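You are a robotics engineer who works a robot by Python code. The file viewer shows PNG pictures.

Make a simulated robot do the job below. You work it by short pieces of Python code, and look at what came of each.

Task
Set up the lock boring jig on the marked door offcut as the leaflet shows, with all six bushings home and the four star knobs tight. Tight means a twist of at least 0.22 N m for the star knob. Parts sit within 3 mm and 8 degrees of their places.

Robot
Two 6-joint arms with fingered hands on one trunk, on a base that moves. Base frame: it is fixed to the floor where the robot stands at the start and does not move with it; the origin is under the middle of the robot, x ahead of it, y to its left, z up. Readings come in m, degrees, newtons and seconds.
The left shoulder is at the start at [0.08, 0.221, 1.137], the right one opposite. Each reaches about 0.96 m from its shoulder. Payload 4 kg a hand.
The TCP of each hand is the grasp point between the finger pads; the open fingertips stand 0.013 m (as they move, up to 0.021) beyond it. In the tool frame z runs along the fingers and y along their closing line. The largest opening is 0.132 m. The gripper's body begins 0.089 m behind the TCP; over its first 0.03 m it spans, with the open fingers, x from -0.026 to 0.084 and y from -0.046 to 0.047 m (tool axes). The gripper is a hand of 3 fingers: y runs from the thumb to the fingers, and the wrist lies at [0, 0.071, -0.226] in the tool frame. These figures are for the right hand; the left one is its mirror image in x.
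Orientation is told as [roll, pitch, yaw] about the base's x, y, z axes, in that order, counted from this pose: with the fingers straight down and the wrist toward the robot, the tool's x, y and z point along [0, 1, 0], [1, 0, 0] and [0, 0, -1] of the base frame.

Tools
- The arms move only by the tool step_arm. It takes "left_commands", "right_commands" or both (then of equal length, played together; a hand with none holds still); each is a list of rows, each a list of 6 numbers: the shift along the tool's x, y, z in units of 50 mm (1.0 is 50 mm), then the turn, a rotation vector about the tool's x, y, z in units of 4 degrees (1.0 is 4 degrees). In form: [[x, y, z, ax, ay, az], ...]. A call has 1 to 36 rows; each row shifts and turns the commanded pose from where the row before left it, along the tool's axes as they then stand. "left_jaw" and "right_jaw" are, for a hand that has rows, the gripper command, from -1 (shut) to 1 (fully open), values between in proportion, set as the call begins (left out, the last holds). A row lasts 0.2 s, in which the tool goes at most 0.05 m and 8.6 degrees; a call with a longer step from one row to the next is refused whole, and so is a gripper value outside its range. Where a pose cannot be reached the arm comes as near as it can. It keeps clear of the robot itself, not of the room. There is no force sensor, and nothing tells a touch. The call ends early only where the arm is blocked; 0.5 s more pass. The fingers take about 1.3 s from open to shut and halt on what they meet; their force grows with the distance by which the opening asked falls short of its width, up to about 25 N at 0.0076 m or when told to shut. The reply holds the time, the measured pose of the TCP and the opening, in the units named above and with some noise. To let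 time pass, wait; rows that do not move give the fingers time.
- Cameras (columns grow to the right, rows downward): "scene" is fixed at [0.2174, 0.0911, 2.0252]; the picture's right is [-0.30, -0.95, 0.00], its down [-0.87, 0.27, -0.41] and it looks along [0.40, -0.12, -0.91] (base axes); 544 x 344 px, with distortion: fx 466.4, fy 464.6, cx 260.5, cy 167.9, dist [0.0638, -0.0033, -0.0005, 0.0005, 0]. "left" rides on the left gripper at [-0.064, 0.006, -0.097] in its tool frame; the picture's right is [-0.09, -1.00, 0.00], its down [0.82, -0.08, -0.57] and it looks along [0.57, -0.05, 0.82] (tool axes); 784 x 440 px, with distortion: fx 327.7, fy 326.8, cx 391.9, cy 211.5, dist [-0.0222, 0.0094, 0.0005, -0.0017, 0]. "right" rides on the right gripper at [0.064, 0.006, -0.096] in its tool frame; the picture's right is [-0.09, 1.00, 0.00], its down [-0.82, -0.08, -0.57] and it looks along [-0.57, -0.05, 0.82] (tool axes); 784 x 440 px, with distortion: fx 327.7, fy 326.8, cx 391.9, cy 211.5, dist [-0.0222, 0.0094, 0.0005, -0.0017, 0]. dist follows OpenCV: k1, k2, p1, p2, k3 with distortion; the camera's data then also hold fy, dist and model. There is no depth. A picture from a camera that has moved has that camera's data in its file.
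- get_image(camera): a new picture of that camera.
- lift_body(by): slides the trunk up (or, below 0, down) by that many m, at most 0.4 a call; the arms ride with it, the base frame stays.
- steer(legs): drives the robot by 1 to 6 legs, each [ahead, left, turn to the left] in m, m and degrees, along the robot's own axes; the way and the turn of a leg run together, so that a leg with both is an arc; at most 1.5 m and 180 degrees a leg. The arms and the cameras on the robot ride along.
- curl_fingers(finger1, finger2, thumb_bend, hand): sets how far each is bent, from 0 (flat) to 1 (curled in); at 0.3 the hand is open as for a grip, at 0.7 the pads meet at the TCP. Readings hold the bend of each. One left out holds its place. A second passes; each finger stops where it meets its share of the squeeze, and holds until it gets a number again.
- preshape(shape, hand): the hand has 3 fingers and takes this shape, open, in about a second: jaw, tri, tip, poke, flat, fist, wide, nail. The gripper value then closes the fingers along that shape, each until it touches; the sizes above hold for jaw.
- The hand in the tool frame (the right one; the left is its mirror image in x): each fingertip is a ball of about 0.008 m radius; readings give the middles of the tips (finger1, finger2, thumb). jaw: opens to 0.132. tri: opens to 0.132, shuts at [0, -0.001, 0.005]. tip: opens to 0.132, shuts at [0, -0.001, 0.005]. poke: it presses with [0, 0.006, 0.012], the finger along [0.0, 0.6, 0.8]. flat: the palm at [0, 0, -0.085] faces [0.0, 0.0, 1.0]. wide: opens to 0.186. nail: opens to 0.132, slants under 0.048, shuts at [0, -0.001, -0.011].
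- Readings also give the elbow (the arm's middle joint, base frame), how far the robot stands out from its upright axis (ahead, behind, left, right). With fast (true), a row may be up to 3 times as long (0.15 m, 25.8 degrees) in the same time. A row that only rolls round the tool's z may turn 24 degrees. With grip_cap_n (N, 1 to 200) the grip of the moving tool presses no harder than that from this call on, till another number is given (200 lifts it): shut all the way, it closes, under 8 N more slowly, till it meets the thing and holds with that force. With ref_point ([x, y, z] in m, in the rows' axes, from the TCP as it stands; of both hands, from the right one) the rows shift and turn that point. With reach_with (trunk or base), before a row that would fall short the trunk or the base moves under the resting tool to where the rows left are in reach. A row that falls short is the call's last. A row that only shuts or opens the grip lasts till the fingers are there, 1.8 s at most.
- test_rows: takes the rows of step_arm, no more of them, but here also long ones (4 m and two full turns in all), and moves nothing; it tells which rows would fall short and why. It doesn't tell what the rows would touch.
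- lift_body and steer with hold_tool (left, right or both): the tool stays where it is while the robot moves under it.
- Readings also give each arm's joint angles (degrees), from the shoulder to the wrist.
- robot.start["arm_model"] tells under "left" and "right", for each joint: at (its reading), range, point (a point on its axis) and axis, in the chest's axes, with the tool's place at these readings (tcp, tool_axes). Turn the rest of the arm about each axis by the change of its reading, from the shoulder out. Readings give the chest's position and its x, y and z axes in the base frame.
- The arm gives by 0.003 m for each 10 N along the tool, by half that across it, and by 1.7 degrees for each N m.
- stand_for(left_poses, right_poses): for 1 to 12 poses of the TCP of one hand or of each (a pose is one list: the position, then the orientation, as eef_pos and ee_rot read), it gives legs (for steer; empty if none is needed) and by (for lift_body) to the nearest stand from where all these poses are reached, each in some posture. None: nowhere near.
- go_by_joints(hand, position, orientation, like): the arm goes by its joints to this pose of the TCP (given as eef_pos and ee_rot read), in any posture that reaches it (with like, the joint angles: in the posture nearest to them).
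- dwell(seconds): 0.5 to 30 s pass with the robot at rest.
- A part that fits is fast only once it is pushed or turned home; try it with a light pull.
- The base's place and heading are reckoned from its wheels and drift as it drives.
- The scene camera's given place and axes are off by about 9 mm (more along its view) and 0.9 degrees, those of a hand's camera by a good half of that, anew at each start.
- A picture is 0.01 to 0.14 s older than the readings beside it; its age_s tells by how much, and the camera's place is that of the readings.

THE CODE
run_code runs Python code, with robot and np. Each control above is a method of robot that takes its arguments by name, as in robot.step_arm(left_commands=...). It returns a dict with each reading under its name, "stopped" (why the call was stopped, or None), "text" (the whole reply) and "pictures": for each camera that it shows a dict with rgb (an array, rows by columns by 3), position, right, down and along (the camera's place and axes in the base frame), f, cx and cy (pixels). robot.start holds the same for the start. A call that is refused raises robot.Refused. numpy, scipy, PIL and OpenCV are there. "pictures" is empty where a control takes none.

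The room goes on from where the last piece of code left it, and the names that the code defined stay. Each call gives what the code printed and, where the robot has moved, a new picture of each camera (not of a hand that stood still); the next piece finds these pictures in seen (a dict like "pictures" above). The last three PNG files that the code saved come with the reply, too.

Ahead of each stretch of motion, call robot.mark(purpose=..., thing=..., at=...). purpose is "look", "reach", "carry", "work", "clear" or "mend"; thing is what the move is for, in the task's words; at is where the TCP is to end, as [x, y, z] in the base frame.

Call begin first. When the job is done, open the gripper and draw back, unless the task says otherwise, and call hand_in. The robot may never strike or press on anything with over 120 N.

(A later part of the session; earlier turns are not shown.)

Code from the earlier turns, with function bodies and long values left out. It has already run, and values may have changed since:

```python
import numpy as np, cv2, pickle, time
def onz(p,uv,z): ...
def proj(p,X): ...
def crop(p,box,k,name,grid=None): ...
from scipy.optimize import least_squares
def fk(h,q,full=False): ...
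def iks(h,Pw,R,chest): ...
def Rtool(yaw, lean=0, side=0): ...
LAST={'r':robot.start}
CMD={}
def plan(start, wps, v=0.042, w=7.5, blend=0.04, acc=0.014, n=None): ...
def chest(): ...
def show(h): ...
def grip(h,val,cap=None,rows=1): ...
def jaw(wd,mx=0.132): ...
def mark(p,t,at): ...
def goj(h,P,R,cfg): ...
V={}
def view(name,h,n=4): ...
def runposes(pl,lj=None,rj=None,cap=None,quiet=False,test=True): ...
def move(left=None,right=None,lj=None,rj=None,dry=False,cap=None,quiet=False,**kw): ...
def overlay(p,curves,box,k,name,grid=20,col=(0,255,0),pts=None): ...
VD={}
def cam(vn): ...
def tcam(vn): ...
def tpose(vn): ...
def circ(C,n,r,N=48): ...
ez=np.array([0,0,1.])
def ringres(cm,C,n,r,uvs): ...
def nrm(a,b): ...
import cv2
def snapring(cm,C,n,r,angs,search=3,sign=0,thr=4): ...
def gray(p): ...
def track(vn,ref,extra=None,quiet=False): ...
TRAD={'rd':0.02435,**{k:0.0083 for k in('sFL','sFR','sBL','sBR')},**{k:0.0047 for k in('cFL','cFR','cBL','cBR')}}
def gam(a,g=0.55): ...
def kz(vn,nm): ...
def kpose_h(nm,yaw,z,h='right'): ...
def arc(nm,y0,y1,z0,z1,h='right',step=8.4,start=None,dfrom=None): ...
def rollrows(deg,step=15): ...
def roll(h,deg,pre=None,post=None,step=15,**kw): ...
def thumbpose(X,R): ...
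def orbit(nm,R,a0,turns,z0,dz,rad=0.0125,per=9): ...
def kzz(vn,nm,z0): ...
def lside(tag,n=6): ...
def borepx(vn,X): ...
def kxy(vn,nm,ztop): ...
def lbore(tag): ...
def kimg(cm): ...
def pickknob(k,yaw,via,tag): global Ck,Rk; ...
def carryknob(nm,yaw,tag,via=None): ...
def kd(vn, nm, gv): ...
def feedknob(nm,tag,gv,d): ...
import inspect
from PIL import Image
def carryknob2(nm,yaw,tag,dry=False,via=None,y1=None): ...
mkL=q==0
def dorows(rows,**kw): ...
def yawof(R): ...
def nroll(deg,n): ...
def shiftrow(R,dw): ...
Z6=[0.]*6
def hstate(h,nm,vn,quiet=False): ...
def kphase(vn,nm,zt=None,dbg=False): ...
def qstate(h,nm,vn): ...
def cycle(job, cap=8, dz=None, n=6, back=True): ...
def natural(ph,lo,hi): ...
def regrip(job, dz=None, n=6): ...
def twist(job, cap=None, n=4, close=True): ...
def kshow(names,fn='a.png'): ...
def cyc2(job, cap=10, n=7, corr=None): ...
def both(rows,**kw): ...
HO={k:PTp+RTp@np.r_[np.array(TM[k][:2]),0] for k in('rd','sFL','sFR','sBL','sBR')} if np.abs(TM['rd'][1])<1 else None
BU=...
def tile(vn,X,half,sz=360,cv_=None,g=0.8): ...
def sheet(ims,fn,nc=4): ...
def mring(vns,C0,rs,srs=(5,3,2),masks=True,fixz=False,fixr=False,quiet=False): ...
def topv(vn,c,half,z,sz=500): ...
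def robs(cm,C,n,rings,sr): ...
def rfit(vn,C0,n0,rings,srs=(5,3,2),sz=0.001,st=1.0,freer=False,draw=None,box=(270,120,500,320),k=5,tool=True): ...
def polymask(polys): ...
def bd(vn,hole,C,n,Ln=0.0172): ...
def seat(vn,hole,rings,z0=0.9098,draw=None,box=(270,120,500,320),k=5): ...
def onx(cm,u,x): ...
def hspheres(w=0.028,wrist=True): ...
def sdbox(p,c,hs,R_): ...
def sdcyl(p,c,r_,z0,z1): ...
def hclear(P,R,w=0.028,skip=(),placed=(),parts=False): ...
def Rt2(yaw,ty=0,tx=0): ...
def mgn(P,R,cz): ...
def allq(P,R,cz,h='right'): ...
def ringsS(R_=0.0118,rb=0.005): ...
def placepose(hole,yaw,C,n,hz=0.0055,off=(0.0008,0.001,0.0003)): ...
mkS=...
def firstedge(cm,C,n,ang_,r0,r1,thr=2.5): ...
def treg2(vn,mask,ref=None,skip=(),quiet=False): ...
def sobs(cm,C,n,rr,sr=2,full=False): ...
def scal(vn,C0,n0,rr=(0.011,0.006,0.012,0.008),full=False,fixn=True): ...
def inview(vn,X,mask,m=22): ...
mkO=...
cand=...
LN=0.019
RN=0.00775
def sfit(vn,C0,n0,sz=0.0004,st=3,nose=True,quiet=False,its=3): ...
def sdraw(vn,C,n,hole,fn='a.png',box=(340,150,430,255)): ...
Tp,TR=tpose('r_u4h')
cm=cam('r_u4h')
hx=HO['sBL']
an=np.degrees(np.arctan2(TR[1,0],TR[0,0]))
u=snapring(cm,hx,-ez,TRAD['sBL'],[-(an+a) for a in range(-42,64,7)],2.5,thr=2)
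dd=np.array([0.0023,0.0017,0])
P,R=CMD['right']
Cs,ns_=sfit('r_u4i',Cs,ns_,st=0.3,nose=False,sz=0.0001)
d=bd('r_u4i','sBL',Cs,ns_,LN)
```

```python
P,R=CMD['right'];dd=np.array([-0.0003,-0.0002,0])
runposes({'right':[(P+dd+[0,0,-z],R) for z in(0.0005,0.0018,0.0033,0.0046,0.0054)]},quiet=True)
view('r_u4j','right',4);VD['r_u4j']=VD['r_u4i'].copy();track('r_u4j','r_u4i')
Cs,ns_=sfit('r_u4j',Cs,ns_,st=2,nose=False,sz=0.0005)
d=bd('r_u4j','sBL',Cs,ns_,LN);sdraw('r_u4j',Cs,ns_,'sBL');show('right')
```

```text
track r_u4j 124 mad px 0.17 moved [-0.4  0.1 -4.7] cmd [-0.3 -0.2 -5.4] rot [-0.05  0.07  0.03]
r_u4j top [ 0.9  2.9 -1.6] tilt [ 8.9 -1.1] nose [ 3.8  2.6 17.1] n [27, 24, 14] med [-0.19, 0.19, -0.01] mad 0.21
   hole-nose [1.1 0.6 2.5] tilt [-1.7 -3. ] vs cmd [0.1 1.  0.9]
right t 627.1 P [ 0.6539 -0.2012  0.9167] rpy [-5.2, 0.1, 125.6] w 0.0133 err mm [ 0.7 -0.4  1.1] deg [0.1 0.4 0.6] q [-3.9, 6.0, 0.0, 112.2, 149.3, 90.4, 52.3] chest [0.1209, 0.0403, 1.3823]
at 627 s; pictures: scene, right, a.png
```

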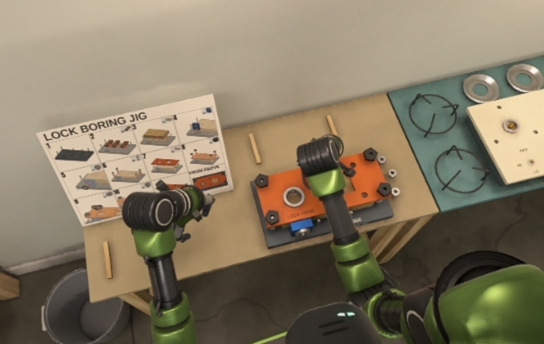

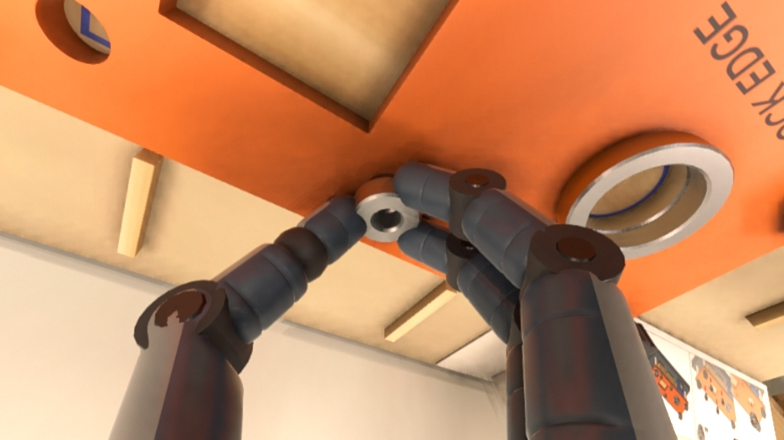

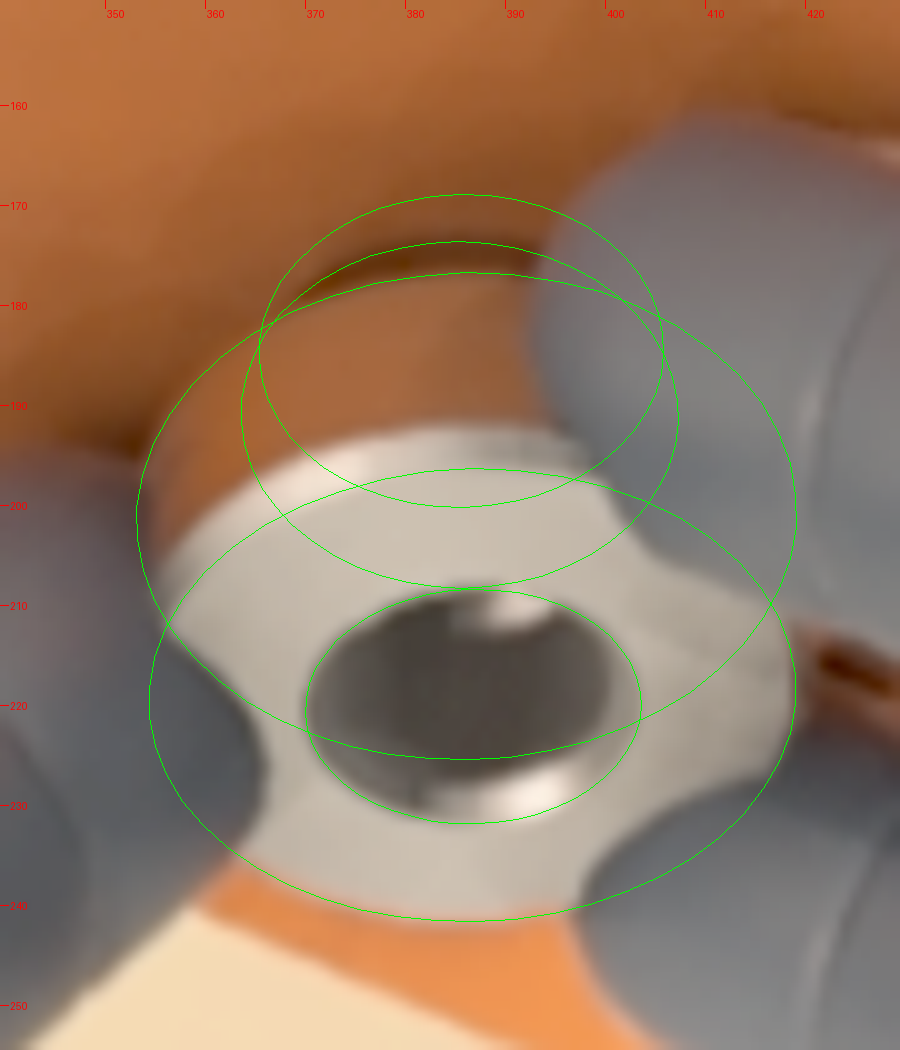

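```python
for v in('r_u4g','r_u4h','r_u4i','r_u4j'): print(v,(V[v]['tips']*1000).round(1).tolist())
print(LAST['r']['right_bend'],LAST['r']['right_width'])
view('r_u4j2','right',4);VD['r_u4j2']=VD['r_u4j'].copy()
Image.fromarray(np.hstack([cv2.resize(gam(np.asarray(V[v]['rgb'])[140:310,260:530],0.6),None,fx=3.4,fy=3.4,interpolation=cv2.INTER_CUBIC) for v in('r_u4i','r_u4j2')]).astype(np.uint8)).save('a.png')
```

```text
r_u4g [[12.0, 17.3, 5.9], [-11.8, 14.7, 4.8], [0.4, -15.9, 3.6]]
r_u4h [[12.0, 16.3, 4.6], [-11.8, 14.2, 4.6], [0.4, -15.9, 3.6]]
r_u4i [[12.0, 16.3, 4.6], [-11.8, 14.2, 4.6], [0.4, -15.9, 3.6]]
r_u4j [[11.8, 12.6, 4.0], [-11.9, 11.7, 3.9], [-0.2, -13.3, 3.0]]
[0.67, 0.68, 0.66] 0.0133
at 627 s; pictures: a.png
```

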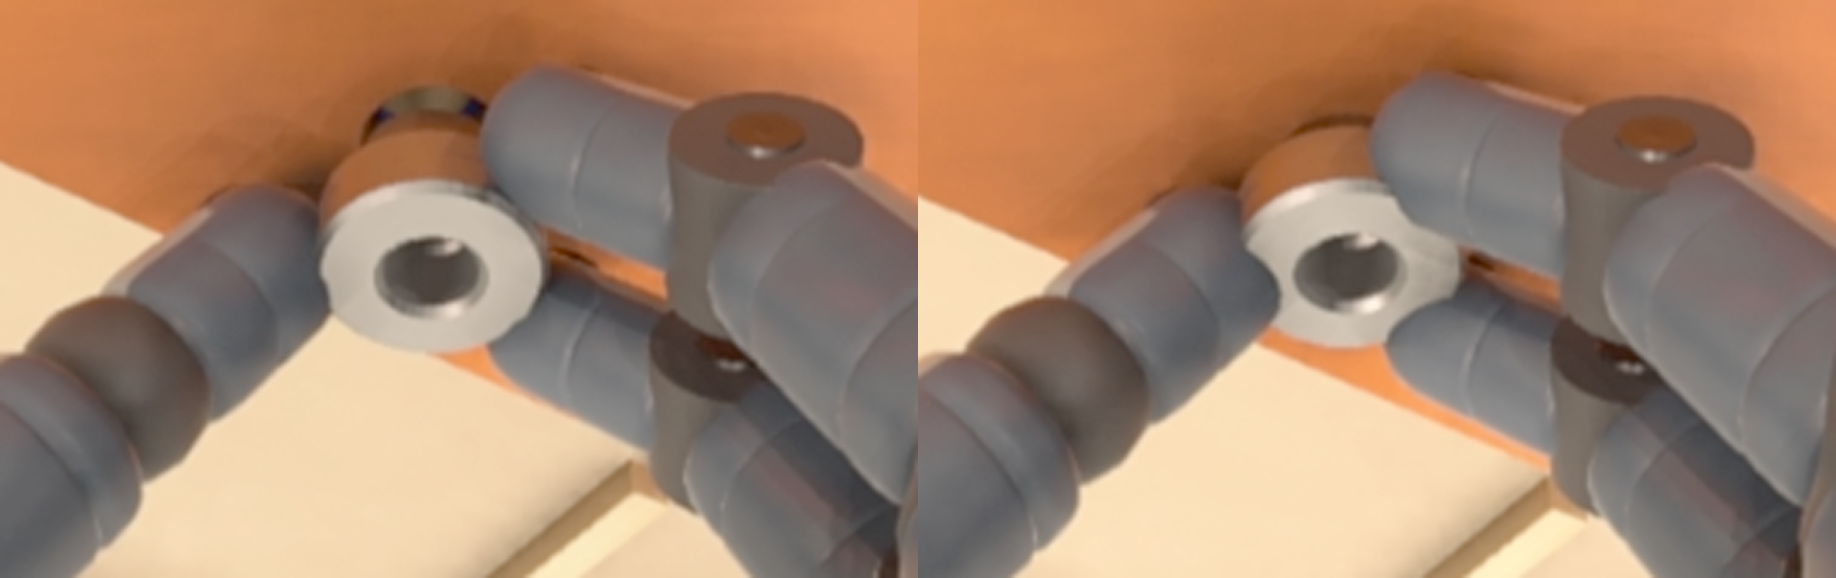

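```python
dorows({'right':[Z6,Z6]},right_jaw=jaw(0.034))
view('r_u4k','right',4);VD['r_u4k']=VD['r_u4j'].copy();track('r_u4k','r_u4j')
show('right');crop(dict(cam('r_u4k'),rgb=gam(cam('r_u4k')['rgb'],0.6)),(330,150,440,260),9,'a.png',10)
```

```text
track r_u4k 115 mad px 0.07 moved [-0.1  0.2  0.9] cmd [0. 0. 0.] rot [ 0.03  0.05 -0.  ]
right t 628.5 P [ 0.6528 -0.2006  0.917 ] rpy [-5.2, 0.0, 125.6] w 0.0336 err mm [-0.4  0.2  1.4] deg [0.2 0.5 0.6] q [-3.9, 6.0, 0.0, 112.2, 149.4, 90.5, 52.2] chest [0.1207, 0.0405, 1.3823]
at 629 s; pictures: scene, right, a.png
```

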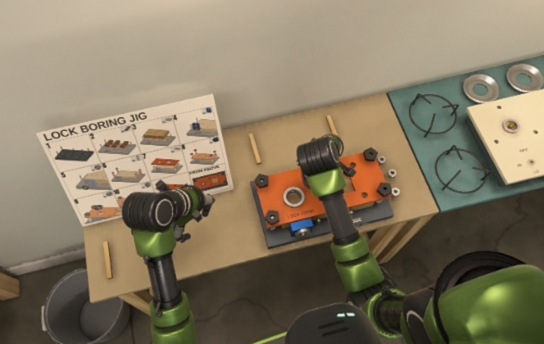

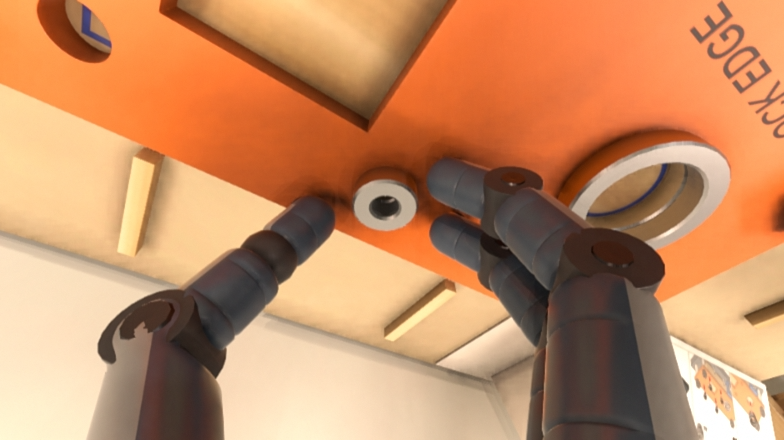

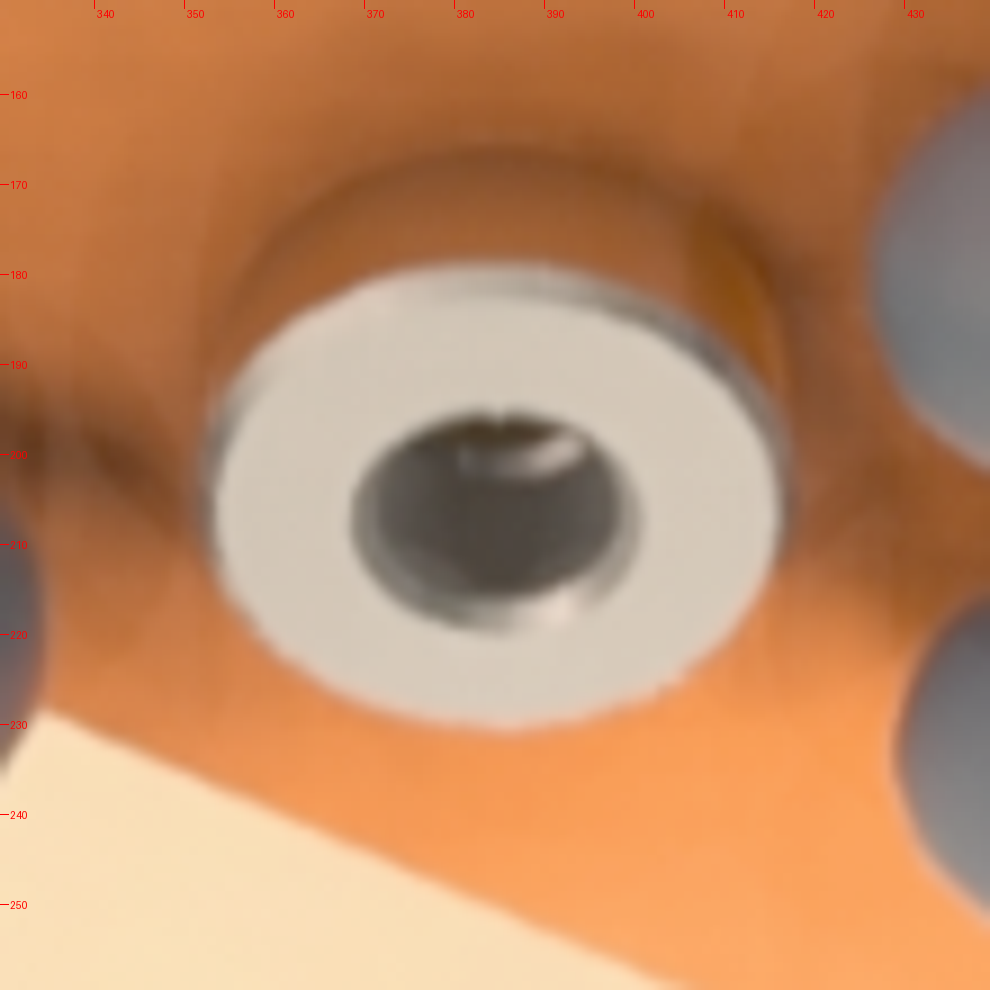

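```python
def sseat(vn,hole,z0=0.0105):
    Tp,TR=tpose(vn);cm=cam(vn);W=HO[hole]+[0,0,z0]
    for it in range(3):
        o=[[u for u in(firstedge(cm,W,-ez,a,0.009,0.0128) for a in range(0,360,12)) if u is not None],[u for u in(firstedge(cm,W,-ez,a,0.008,0.0040) for a in range(0,360,15)) if u is not None]]
        s=least_squares(lambda y:np.r_[ringres(cm,np.r_[y,W[2]],ez,0.01103,o[0]),ringres(cm,np.r_[y,W[2]],ez,0.00573,o[1])],W[:2],x_scale=1e-3,loss='cauchy',f_scale=0.8 if it==0 else 0.4);W=np.r_[s.x,W[2]]
    o_=cm['position'];dr=W-o_;hh=dr[:2]/np.linalg.norm(dr[:2]);t=((HO[hole][:2]-o_[:2])@hh)/np.linalg.norm(dr[:2]);Y=o_+t*dr
    print(vn,hole,'on axis: height %.1f side %.1f'%((Y[2]-0.9015)*1000,(Y-HO[hole])[:2]@[-hh[1],hh[0]]*1000),'mad',np.median(np.abs(s.fun)).round(2));return Y
mkS2=mkS&mkO
Y=sseat('r_u4k','sBL')
P,R=CMD['right'];Tp,TR=tpose('r_u4k');e=Tp-P;print(e)
Rp=Rtool(125);Pc=HO['sBL']+[0,0,0.010+0.0125]-Rp@np.array([0,0.0037,0])-np.array([0.0002,0.0008,0.001])
mark('work','small bushing',Pc)
move(right=[(P+[0,0,0.008],R,0.012),(Pc+[0,0,0.007],Rp,0.012)],quiet=True,blend=0.004)
runposes({'right':[(Pc+[0,0,z],Rp) for z in(0.007,0.005,0.002,-0.001,-0.004,-0.007)]},rj=jaw(0.003),cap=25)
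view('r_u4p','right',3);treg2('r_u4p',mkS,skip=['sBL']);print(LAST['r']['right_fingertips'])
crop(dict(cam('r_u4p'),rgb=gam(cam('r_u4p')['rgb'],0.6)),(330,140,440,250),9,'a.png',10)
```

```text
r_u4k sBL on axis: height 10.4 side 0.1 mad 0.29
[-0.0001  0.0012  0.0017]
right t 632.5 P [ 0.6524 -0.1993  0.9238] rpy [-0.3, -0.2, 125.7] w 0.0031 err mm [-0.8  3.   7.8] deg [ 0.3 -0.1  0.7] q [-5.1, 9.0, 0.0, 109.8, 146.7, 94.7, 49.5] chest [0.1184, 0.0413, 1.3812]
fitT shift [-0.1 -0.1 -0. ] [-0.38  0.75  0.1 ] n [52] mad 0.15
   vs cmd [-1.1  2.7  8.6] [ 0.51 -1.    0.73]
[[0.0126, 0.0077, 0.0043], [-0.0116, 0.0094, 0.0038], [0.0005, -0.0098, 0.0038]]
at 633 s; pictures: scene, right, a.png
```

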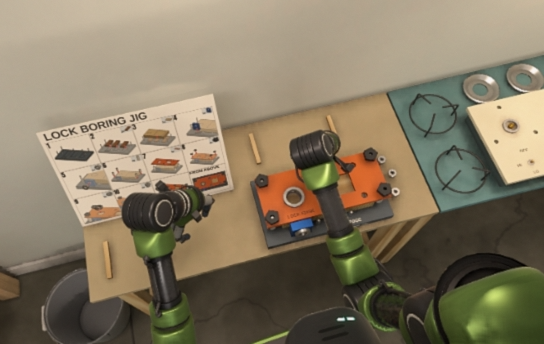

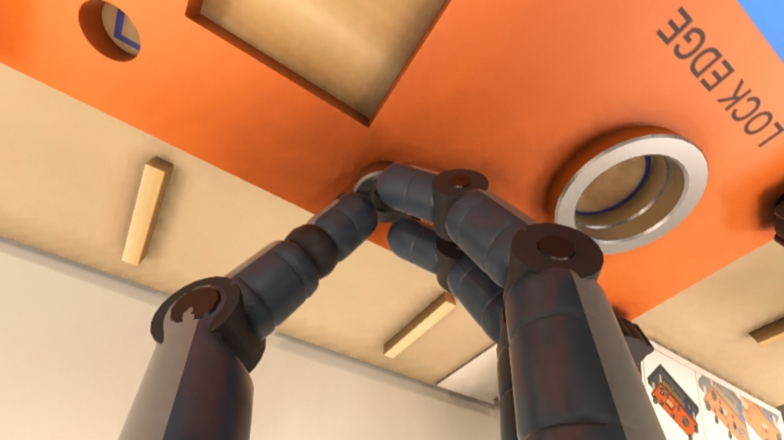

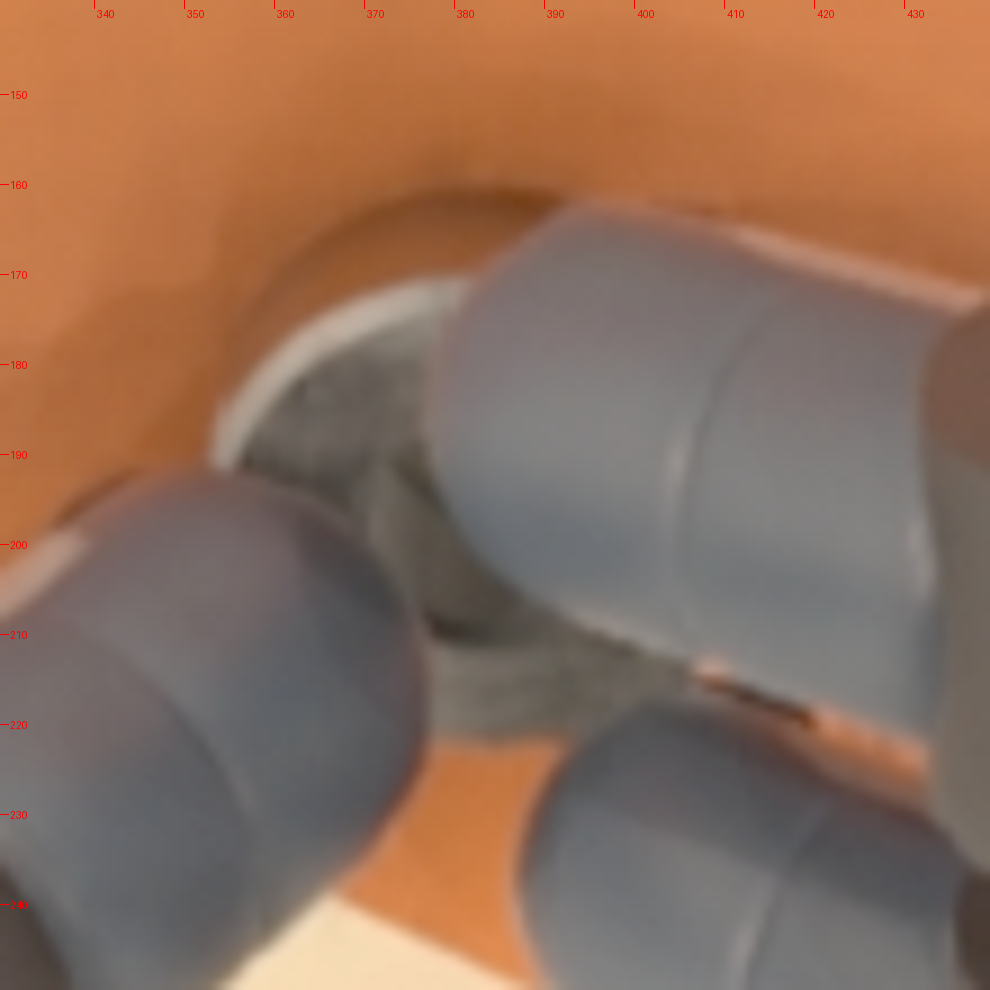

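```python
move(right=[(Pc+[0,0,0.004],Rp,0.012)],quiet=True)
Pgp=HO['sBL']+[0,0,0.0128]-Rp@np.array([0,0.0022,0])-np.array([0.0,0.001,0.0012])
runposes({'right':[(Pc+[0,0,0.004],Rp)]+[(Pgp+[0,0,z],Rp) for z in(0.011,0.006,0.002,0)]},rj=jaw(0.034),quiet=True)
view('r_u4q','right',3);treg2('r_u4q',mkS2,skip=['sBL']);Y0=sseat('r_u4q','sBL');print(tpose('r_u4q')[0])
dorows({'right':[Z6,Z6,shiftrow(Rp,[0,0,0.0012]),shiftrow(Rp,[0,0,0.0012])]},right_jaw=-1,grip_cap_n=6)
view('r_u4r','right',3);VD['r_u4r']=VD['r_u4q'].copy();track('r_u4r','r_u4q');Y1=sseat('r_u4r','sBL');show('right');print(LAST['r']['right_fingertips'])
Image.fromarray(np.hstack([cv2.resize(gam(np.asarray(V[v]['rgb'])[140:290,300:480],0.6),None,fx=4.5,fy=4.5,interpolation=cv2.INTER_CUBIC) for v in('r_u4q','r_u4r')]).astype(np.uint8)).save('a.png')
```

```text
fitT shift [-0.1  0.7  0.1] [-0.42  0.74  0.12] n [51] mad 0.12
   vs cmd [0.2 0.9 2.8] [ 0.29 -0.86  0.67]
r_u4q sBL on axis: height 10.5 side 0.1 mad 0.27
[ 0.6527 -0.2003  0.9159]
track r_u4r 118 mad px 0.09 moved [-0.8 -0.1  0.7] cmd [0.  0.  2.4] rot [0.18 0.42 0.  ]
r_u4r sBL on axis: height 10.7 side -1.0 mad 0.95
right t 637.4 P [ 0.6522 -0.2007  0.9162] rpy [0.1, -0.5, 125.6] w 0.0104 err mm [-0.3  0.5  0.7] deg [0.4 0.4 0.6] q [-5.1, 8.7, 0.0, 109.0, 146.6, 94.2, 49.8] chest [0.119, 0.0414, 1.3825]
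[[0.0109, 0.0119, 0.0059], [-0.0115, 0.0112, 0.0057], [0.0004, -0.0173, 0.0035]]
at 637 s; pictures: scene, right, a.png
```

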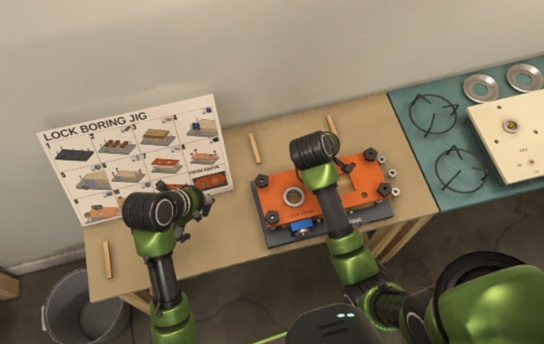

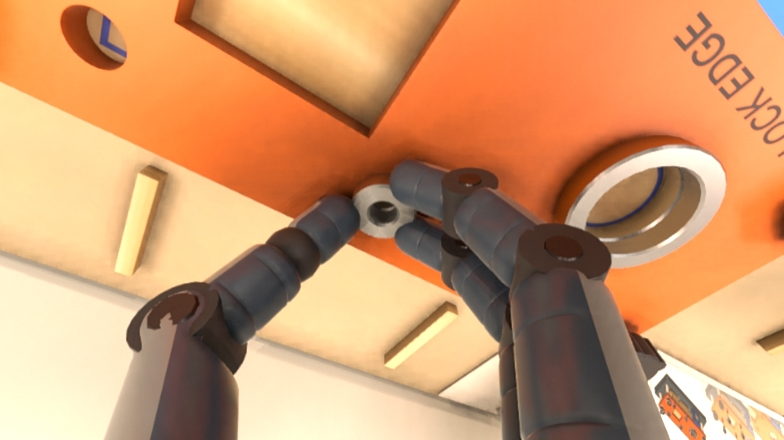

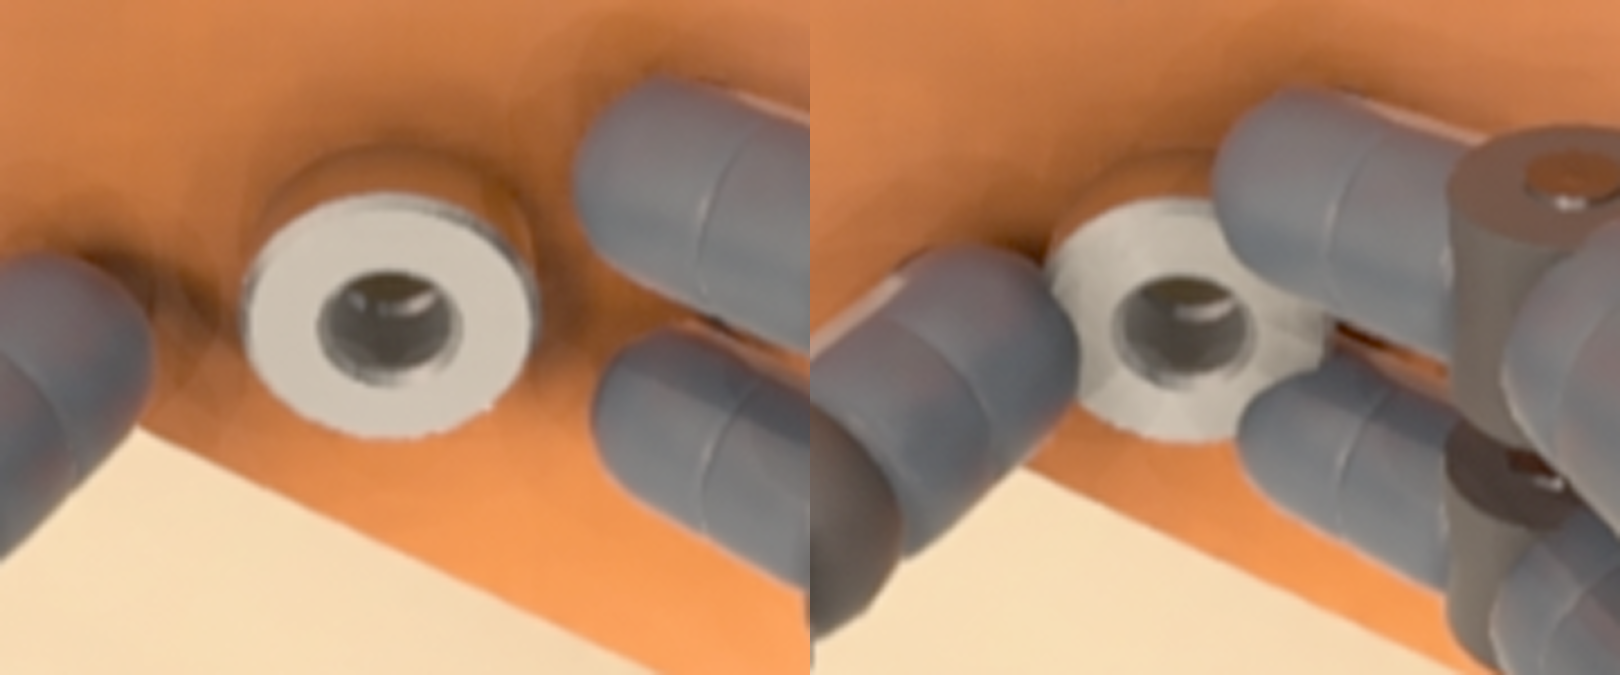

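```python
dorows({'right':[shiftrow(Rp,[0,0,0.001]),shiftrow(Rp,[0,0,0.001])]})
view('r_u4s','right',3);VD['r_u4s']=VD['r_u4r'].copy();track('r_u4s','r_u4r');Y1=sseat('r_u4s','sBL');show('right');print(LAST['r']['right_fingertips'])
Image.fromarray(np.hstack([cv2.resize(gam(np.asarray(V[v]['rgb'])[140:290,300:480],0.6),None,fx=4.5,fy=4.5,interpolation=cv2.INTER_CUBIC) for v in('r_u4r','r_u4s')]).astype(np.uint8)).save('a.png')
```

```text
track r_u4s 129 mad px 0.07 moved [ 0.6 -0.4  0.3] cmd [0. 0. 2.] rot [-0.01 -0.01 -0.05]
r_u4s sBL on axis: height 12.0 side 0.7 mad 2.19
right t 638.2 P [ 0.6533 -0.2006  0.9163] rpy [0.1, -0.5, 125.6] w 0.0092 err mm [ 0.8  0.6 -1.2] deg [0.4 0.4 0.6] q [-5.1, 8.8, 0.0, 109.0, 146.6, 94.2, 49.8] chest [0.121, 0.0392, 1.383]
[[0.0119, 0.011, 0.005], [-0.0118, 0.0102, 0.0052], [0.0004, -0.0125, 0.0031]]
at 638 s; pictures: scene, a.png
```

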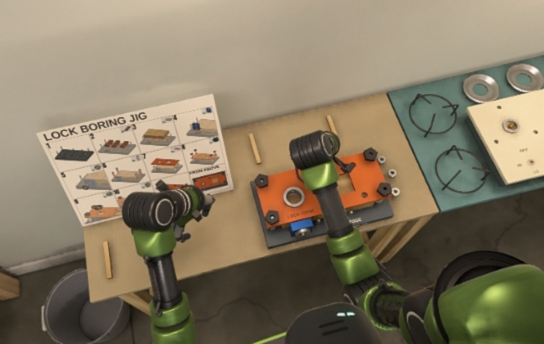

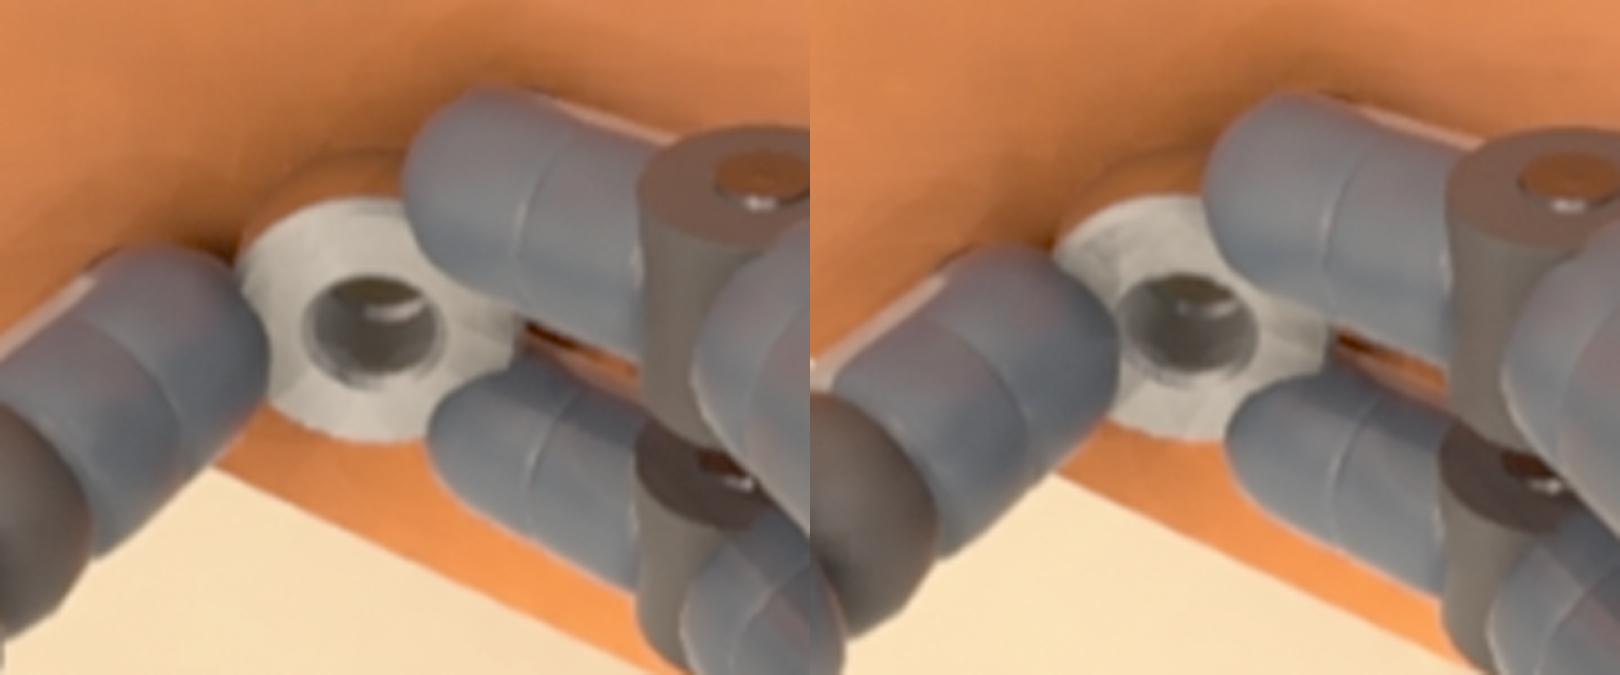

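```python
mark('clear','small bushing',CMD['right'][0]+[0,0,0.05])
dorows({'right':[Z6,Z6]},right_jaw=jaw(0.034))
view('r_u4t','right',3);VD['r_u4t']=VD['r_u4s'].copy();track('r_u4t','r_u4s');Y1=sseat('r_u4t','sBL');show('right')
treg2('r_u4t',mkS2,skip=['sBL']);Y1=sseat('r_u4t','sBL')
```

```text
track r_u4t 122 mad px 0.05 moved [0.2 0.1 0.2] cmd [0. 0. 0.] rot [ 0.03 -0.    0.02]
r_u4t sBL on axis: height 10.1 side -0.2 mad 0.3
right t 639.5 P [ 0.6534 -0.2004  0.9165] rpy [0.1, -0.5, 125.6] w 0.033 err mm [ 0.9  0.8 -1. ] deg [0.4 0.4 0.6] q [-5.1, 8.8, 0.0, 109.0, 146.6, 94.2, 49.8] chest [0.121, 0.0392, 1.3831]
fitT shift [-0.6 -0.2  0.4] [-0.37  0.71  0.13] n [51] mad 0.15
   vs cmd [ 0.3  0.5 -0.4] [ 0.47 -0.45  0.67]
r_u4t sBL on axis: height 10.1 side -0.2 mad 0.31
at 640 s; pictures: scene, right
```

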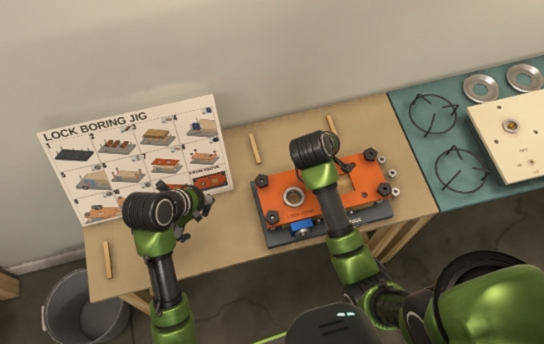

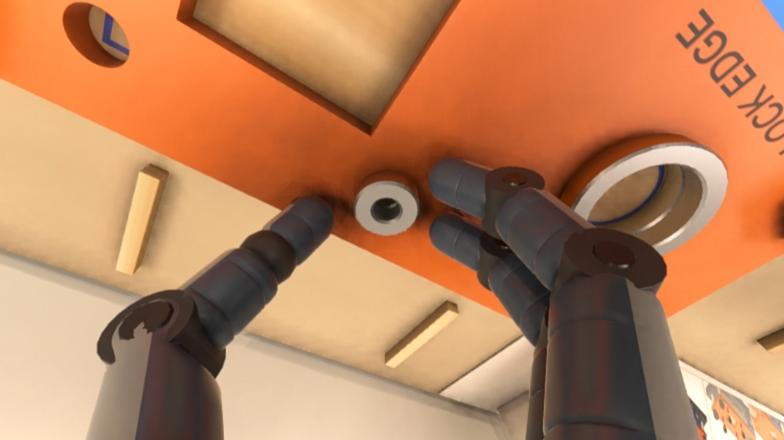

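```python
view('l_g9','left',8);treg2('l_g9',mkL,ref='l_g6')
g0=gray(V['l_g5']).astype(np.float32)
def ecc(a,b,box):
    x0,y0,x1,y1=box;A=gray(V[a]).astype(np.float32)[y0:y1,x0:x1];B=gray(V[b]).astype(np.float32)[y0:y1,x0:x1]
    cc,W=cv2.findTransformECC(A,B,np.eye(2,3,dtype=np.float32),cv2.MOTION_TRANSLATION,(3,100,1e-6),None,1);return W[:,2].round(2),round(cc,3)
print(np.ravel(proj(cam('l_g5'),HO['rd']+[0,0,0.009])))
for v in('l_g6','l_u4h','l_g9'): print(v,'bushing',ecc('l_g5',v,(672,252,712,284)),'knob',ecc('l_g5',v,(690,150,780,225)))
sheet([tile(v,HO['rd']+[0,0,0.005],0.045,sz=500,g=0.6) for v in('l_g5','l_g6','l_g9')],'a.png',3)
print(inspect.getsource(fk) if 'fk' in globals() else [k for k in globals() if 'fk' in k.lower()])
```

```text
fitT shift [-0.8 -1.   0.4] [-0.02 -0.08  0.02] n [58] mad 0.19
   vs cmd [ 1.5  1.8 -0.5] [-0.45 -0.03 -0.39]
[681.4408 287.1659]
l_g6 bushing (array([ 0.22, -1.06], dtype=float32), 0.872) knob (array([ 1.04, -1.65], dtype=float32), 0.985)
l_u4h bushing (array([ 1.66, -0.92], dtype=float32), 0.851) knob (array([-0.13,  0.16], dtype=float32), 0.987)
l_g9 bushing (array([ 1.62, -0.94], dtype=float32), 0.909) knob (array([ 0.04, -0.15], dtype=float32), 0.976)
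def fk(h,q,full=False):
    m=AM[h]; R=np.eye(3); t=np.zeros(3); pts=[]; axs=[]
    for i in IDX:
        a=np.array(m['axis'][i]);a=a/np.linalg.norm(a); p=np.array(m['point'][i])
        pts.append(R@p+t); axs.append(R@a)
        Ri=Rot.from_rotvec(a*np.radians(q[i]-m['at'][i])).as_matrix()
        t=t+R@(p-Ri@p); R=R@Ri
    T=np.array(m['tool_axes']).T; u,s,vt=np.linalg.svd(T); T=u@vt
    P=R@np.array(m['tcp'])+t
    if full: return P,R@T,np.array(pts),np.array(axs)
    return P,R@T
at 640 s; pictures: a.png
```

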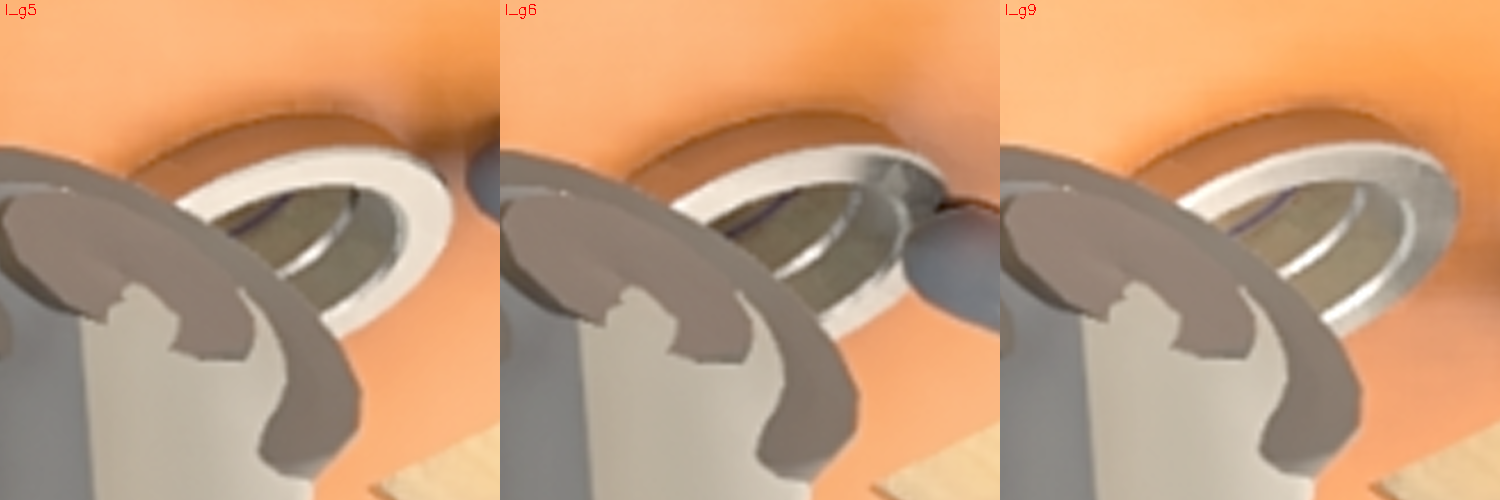

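```python
for b in('bu1','bu2','bu3'): BU[b]=BU[b+'t']*[1,1,0]+[0,0,0.8397]
CT=np.array([0,0.0022,0.0005]);c,A=chest()
sk=['bu4']
for b in('bu1','bu2','bu3'):
    sk.append(b);print(b,[(yw,hclear(BU[b]-Rt2(yw)@CT,Rt2(yw),0.031,skip=sk)) for yw in(172,177,182,187)],allq(BU[b],Rt2(178),c[2]))
for k in('sFL','sFR','sBR'):
    print(k,[(yw,hclear(HO[k]+[0,0,0.0135]-Rt2(yw)@CT,Rt2(yw),0.034,skip=['tmpl'],placed=['rd','sBL']),allq(HO[k]+[0,0,0.015],Rt2(yw),c[2])[1][0]) for yw in(180,186,192,198,205)])
def simflip(P0,R0_,P1,R1,n=13):
    q0=iks('right',P0,R0_,c)[0];q1=iks('right',P1,R1,c)[1];print(q0.round(),q1.round())
    for t in np.linspace(0,1,n):
        q=q0+(q1-q0)*t;Pp,Rr,pts,ax=fk('right',q,True);Pp=Pp+c;S=hspheres(0.034);p=S[:,:3]@Rr.T+Pp
        print(round(t,2),Pp.round(3),Rr[:,2].round(2),'maxx %.3f minz %.3f miny %.3f'%((p[:,0]+S[:,3]).max(),(p[:,2]-S[:,3]).min(),(p[:,1]-S[:,3]).min()),hclear(Pp,Rr,0.034))
simflip(CMD['right'][0]+[0,0,0.05],CMD['right'][1],BU['bu1']+[0,-0.002,0.125],Rt2(177))
```

```text
bu1 [(172, (np.float64(6.9), 'bu2')), (177, (np.float64(7.9), 'bu2')), (182, (np.float64(9.3), 'bu2')), (187, (np.float64(11.1), 'bu2'))] [(np.float64(6.2), [36, -3, 109, -158, 73, -35]), (np.float64(26.7), [36, -3, 109, 22, -73, 145])]
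bu2 [(172, (np.float64(4.5), 'bu3')), (177, (np.float64(2.9), 'bu3')), (182, (np.float64(1.8), 'bu3')), (187, (np.float64(1.0), 'bu3'))] [(np.float64(4.9), [34, 5, 99, -159, 71, -33]), (np.float64(24.6), [34, 5, 99, 21, -71, 147])]
bu3 [(172, (np.float64(6.7), 'plate')), (177, (np.float64(9.1), 'plate')), (182, (np.float64(11.5), 'plate')), (187, (np.float64(13.5), 'plate'))] [(np.float64(2.4), [29, 11, 93, -162, 68, -29]), (np.float64(20.7), [29, 11, 93, 18, -68, 151])]
sFL [(180, (np.float64(36.2), 'sBL'), np.float64(-6.1)), (186, (np.float64(36.9), 'sBL'), np.float64(0.5)), (192, (np.float64(36.4), 'rd'), np.float64(6.9)), (198, (np.float64(33.3), 'rd'), np.float64(13.2)), (205, (np.float64(30.0), 'rd'), np.float64(19.6))]
sFR [(180, (np.float64(13.7), 'knFR'), np.float64(10.5)), (186, (np.float64(11.0), 'knFR'), np.float64(16.6)), (192, (np.float64(8.4), 'knFR'), np.float64(21.5)), (198, (np.float64(5.9), 'knFR'), np.float64(22.2)), (205, (np.float64(2.6), 'knFR'), np.float64(23.1))]
sBR [(180, (np.float64(21.7), 'knBR'), np.float64(7.3)), (186, (np.float64(19.1), 'knBR'), np.float64(13.4)), (192, (np.float64(16.4), 'knBR'), np.float64(19.4)), (198, (np.float64(13.7), 'knBR'), np.float64(25.1)), (205, (np.float64(10.6), 'knBR'), np.float64(27.4))]
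[ -5.  12.   0. 113. 145. 101.  46.] [ 37.   4.   0. 123.  21. -92. 154.]
0.0 [ 0.652 -0.201  0.968] [ 0.  0. -1.] maxx 0.702 minz 0.955 miny -0.285 (np.float64(53.0), 'tmpl')
0.08 [ 0.709 -0.27   1.004] [ 0.31 -0.18 -0.93] maxx 0.729 minz 0.981 miny -0.332 (np.float64(80.8), 'tmpl')
0.17 [ 0.747 -0.331  1.063] [ 0.55 -0.36 -0.75] maxx 0.764 minz 1.033 miny -0.374 (np.float64(122.8), 'wall')
0.25 [ 0.768 -0.371  1.131] [ 0.72 -0.47 -0.51] maxx 0.786 minz 1.095 miny -0.405 (np.float64(100.9), 'wall')
0.33 [ 0.779 -0.386  1.193] [ 0.83 -0.49 -0.27] maxx 0.798 minz 1.136 miny -0.422 (np.float64(87.9), 'wall')
0.42 [ 0.785 -0.379  1.236] [ 0.9  -0.42 -0.1 ] maxx 0.803 minz 1.136 miny -0.424 (np.float64(82.8), 'wall')
0.5 [ 0.79  -0.359  1.25 ] [ 0.96 -0.29 -0.05] maxx 0.805 minz 1.136 miny -0.416 (np.float64(81.6), 'wall')
0.58 [ 0.792 -0.34   1.232] [ 0.98 -0.16 -0.13] maxx 0.807 minz 1.136 miny -0.410 (np.float64(80.3), 'wall')
0.67 [ 0.785 -0.332  1.186] [ 0.95 -0.08 -0.31] maxx 0.805 minz 1.135 miny -0.415 (np.float64(83.3), 'wall')
0.75 [ 0.761 -0.34   1.123] [ 0.83 -0.05 -0.55] maxx 0.786 minz 1.088 miny -0.428 (np.float64(101.3), 'wall')
0.83 [ 0.715 -0.36   1.056] [ 0.62 -0.06 -0.78] maxx 0.745 minz 1.027 miny -0.447 (np.float64(106.9), 'knBR')
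0.92 [ 0.645 -0.384  1.   ] [ 0.33 -0.05 -0.94] maxx 0.687 minz 0.978 miny -0.468 (np.float64(59.1), 'knBR')
1.0 [ 0.559 -0.401  0.965] [-0.  0. -1.] maxx 0.619 minz 0.952 miny -0.487 (np.float64(38.1), 'knFR')
at 640 s; pictures: none, as the robot has not moved
```

```python
P,R=CMD['right']
move(right=[(P+[0,0,0.052],R)],quiet=True)
Rg=Rt2(181);mark('reach','small bushing',BU['bu1'])
goj('right',BU['bu1']-Rg@CT+[0,0,0.125],Rg,2)
view('r_u1a','right',3);treg2('r_u1a',mkS2,skip=['sBL'])
```

```text
target q [ 37.   5.   0. 123.  23. -94. 151.] 21.180523977189182
right t 645.9 P [ 0.5603 -0.3996  0.9657] rpy [-0.1, 0.1, -178.8] w 0.0333 err mm [-0.6 -0.8  0.5] deg [ 0.1 -0.1  0.2] q [37.0, 4.9, 0.0, 122.9, 23.6, -93.9, 150.7] chest [0.1198, 0.0403, 1.3829]
fitT shift [ 0.4  1.5 -0.2] [-0.03  0.14 -0.06] n [119] mad 0.19
   vs cmd [ 1.   0.7 -0.5] [ 0.25 -0.13  0.1 ]
at 646 s; pictures: scene, right
```

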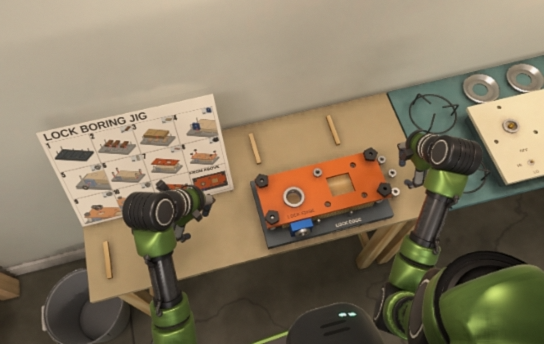

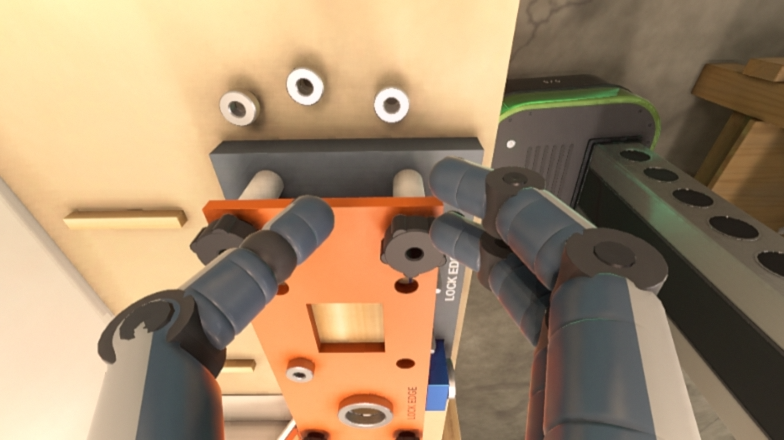

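```python
GT=np.array([0,0.0022,0.0008])
def sfree(vn,W0):
    # bushing standing on the bench, top at known height
    Tp,TR=tpose(vn);cm=cam(vn);W=np.array(W0,float)
    u=bore_any(cm,W);W=np.ravel(onz(cm,u,W[2]))
    for it in range(3):
        o=[[u for u in(firstedge(cm,W,-ez,a,0.009,0.0128) for a in range(0,360,12)) if u is not None],[u for u in(firstedge(cm,W,-ez,a,0.008,0.0040) for a in range(0,360,15)) if u is not None]]
        s=least_squares(lambda y:np.r_[ringres(cm,np.r_[y,W[2]],ez,0.01103,o[0]),ringres(cm,np.r_[y,W[2]],ez,0.00573,o[1])],W[:2],x_scale=1e-3,loss='cauchy',f_scale=0.8 if it==0 else 0.4);W=np.r_[s.x,W[2]]
    C=TR.T@(W-Tp);print(vn,'world',W.round(4),'tool',(C*1000).round(1),'mad',np.median(np.abs(s.fun)).round(2));return C
def bore_any(cm,W):
    g=np.asarray(cm['rgb'],float).mean(2);u=np.ravel(proj(cm,W))
    for it in range(3):
        X=np.ravel(onz(cm,u,W[2]));m0=np.zeros(g.shape,np.uint8);cv2.fillPoly(m0,[np.round(np.asarray(proj(cm,circ(X,ez,0.0085)))).astype(np.int32)],1);yy,xx=np.nonzero(m0);w=g[yy,xx];hi,lo=np.percentile(w,80),np.percentile(w,8);m=np.clip((lo+(hi-lo)*0.7-w)/((hi-lo)*0.25),0,1);u=np.array([(m*xx).sum(),(m*yy).sum()])/m.sum()
    return u
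C=sfree('r_u1a',BU['bu1']);Tp,TR=tpose('r_u1a');P,R=CMD['right']
Pg=P+TR@(C-GT);print(Pg)
pl=plan(CMD['right'],[(Pg+[0,0,0.05],R),(Pg+[0,0,0.02],R,0.012)],blend=0.02);print([hclear(a+(Tp-P),b,0.034,skip=('bu1','bu4')) for a,b in pl+[(Pg,R)]])
move(right=[(Pg+[0,0,0.05],R),(Pg+[0,0,0.02],R,0.012)],blend=0.02)
view('r_u1b','right',3);treg2('r_u1b',mkS2,skip=['sBL']);C=sfree('r_u1b',BU['bu1'])
```

```text
r_u1a world [ 0.558  -0.3985  0.8397] tool [  0.8   4.3 125. ] mad 0.42
[ 0.5591 -0.3991  0.841 ]
[(np.float64(29.6), 'knFR'), (np.float64(19.0), 'knFR'), (np.float64(19.7), 'tmpl'), (np.float64(19.6), 'tmpl'), (np.float64(19.2), 'plate'), (np.float64(14.1), 'plate'), (np.float64(8.9), 'bu2')]
right t 647.6 P [ 0.5599 -0.3991  0.8597] rpy [-0.1, 0.1, -178.7] w 0.0333 err mm [ 0.8  0.  -1.3] deg [ 0.1 -0.1  0.3] q [37.1, -1.6, 0.0, 111.5, 24.2, -77.5, 143.4] chest [0.1197, 0.0404, 1.3829]
fitT shift [0.3 0.9 0.5] [-0.   -0.06  0.05] n [7] mad 0.15
   vs cmd [1.4 0.6 0.3] [ 0.1  -0.08  0.28]
r_u1b world [ 0.5581 -0.3995  0.8397] tool [ 0.9  2.4 21.6] mad 0.3
at 648 s; pictures: scene, right
```

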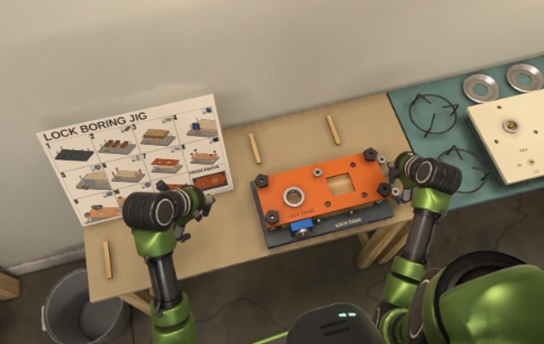

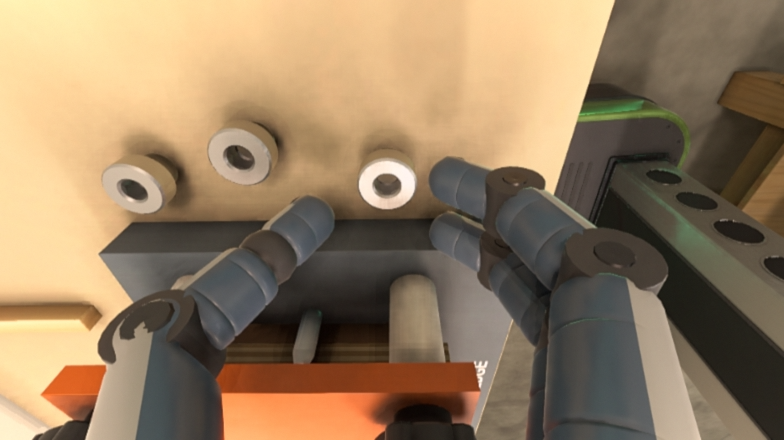

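```python
Tp,TR=tpose('r_u1b');n0=TR.T@-ez
C1,_=sfit('r_u1b',C,n0,sz=0.001,st=0.1,nose=False)
def pickbu(C,tag,rj=None):
    global Cs,ns_
    P,R=CMD['right'];dt=C-GT;assert np.linalg.norm(dt[:2])<0.004
    move(right=[(P+R@(dt*[1,1,0.4]),R,0.012),(P+R@dt,R,0.008)],blend=0.005,rj=rj)
    grip('right',-1,8)
    view(tag,'right',4);Cs,ns_=sfit(tag,GT,nrm(0,0),sz=0.001,st=1.5,nose=False,its=4);sdraw(tag,Cs,ns_,None)
pickbu((C+C1)/2,'r_u1g')
```

```text
r_u1b top [ 1.6  2.5 20.4] tilt [0.  0.1] nose [ 1.6  2.6 39.4] n [29, 24, 14] med [0.11, 0.07, -0.12] mad 0.12
right t 648.6 P [ 0.5584 -0.3996  0.8403] rpy [-0.1, 0.1, -178.7] w 0.0333 err mm [-0.5  0.8 -0.5] deg [ 0.1 -0.1  0.3] q [37.2, -2.1, 0.0, 108.5, 24.6, -74.4, 141.9] chest [0.1196, 0.0404, 1.3829]
grip right 0.0151 [0.65, 0.65, 0.66] [[0.0126, 0.017, 0.005], [-0.0122, 0.016, 0.0049], [0.0009, -0.0144, 0.0036]]
r_u1g top [ 0.6  4.3 -0.6] tilt [-1.1 -1.8] nose [ 0.2  3.7 18.4] n [29, 24, 14] med [-0.11, 0.22, 0.05] mad 0.2
at 650 s; pictures: scene, right, a.png
```

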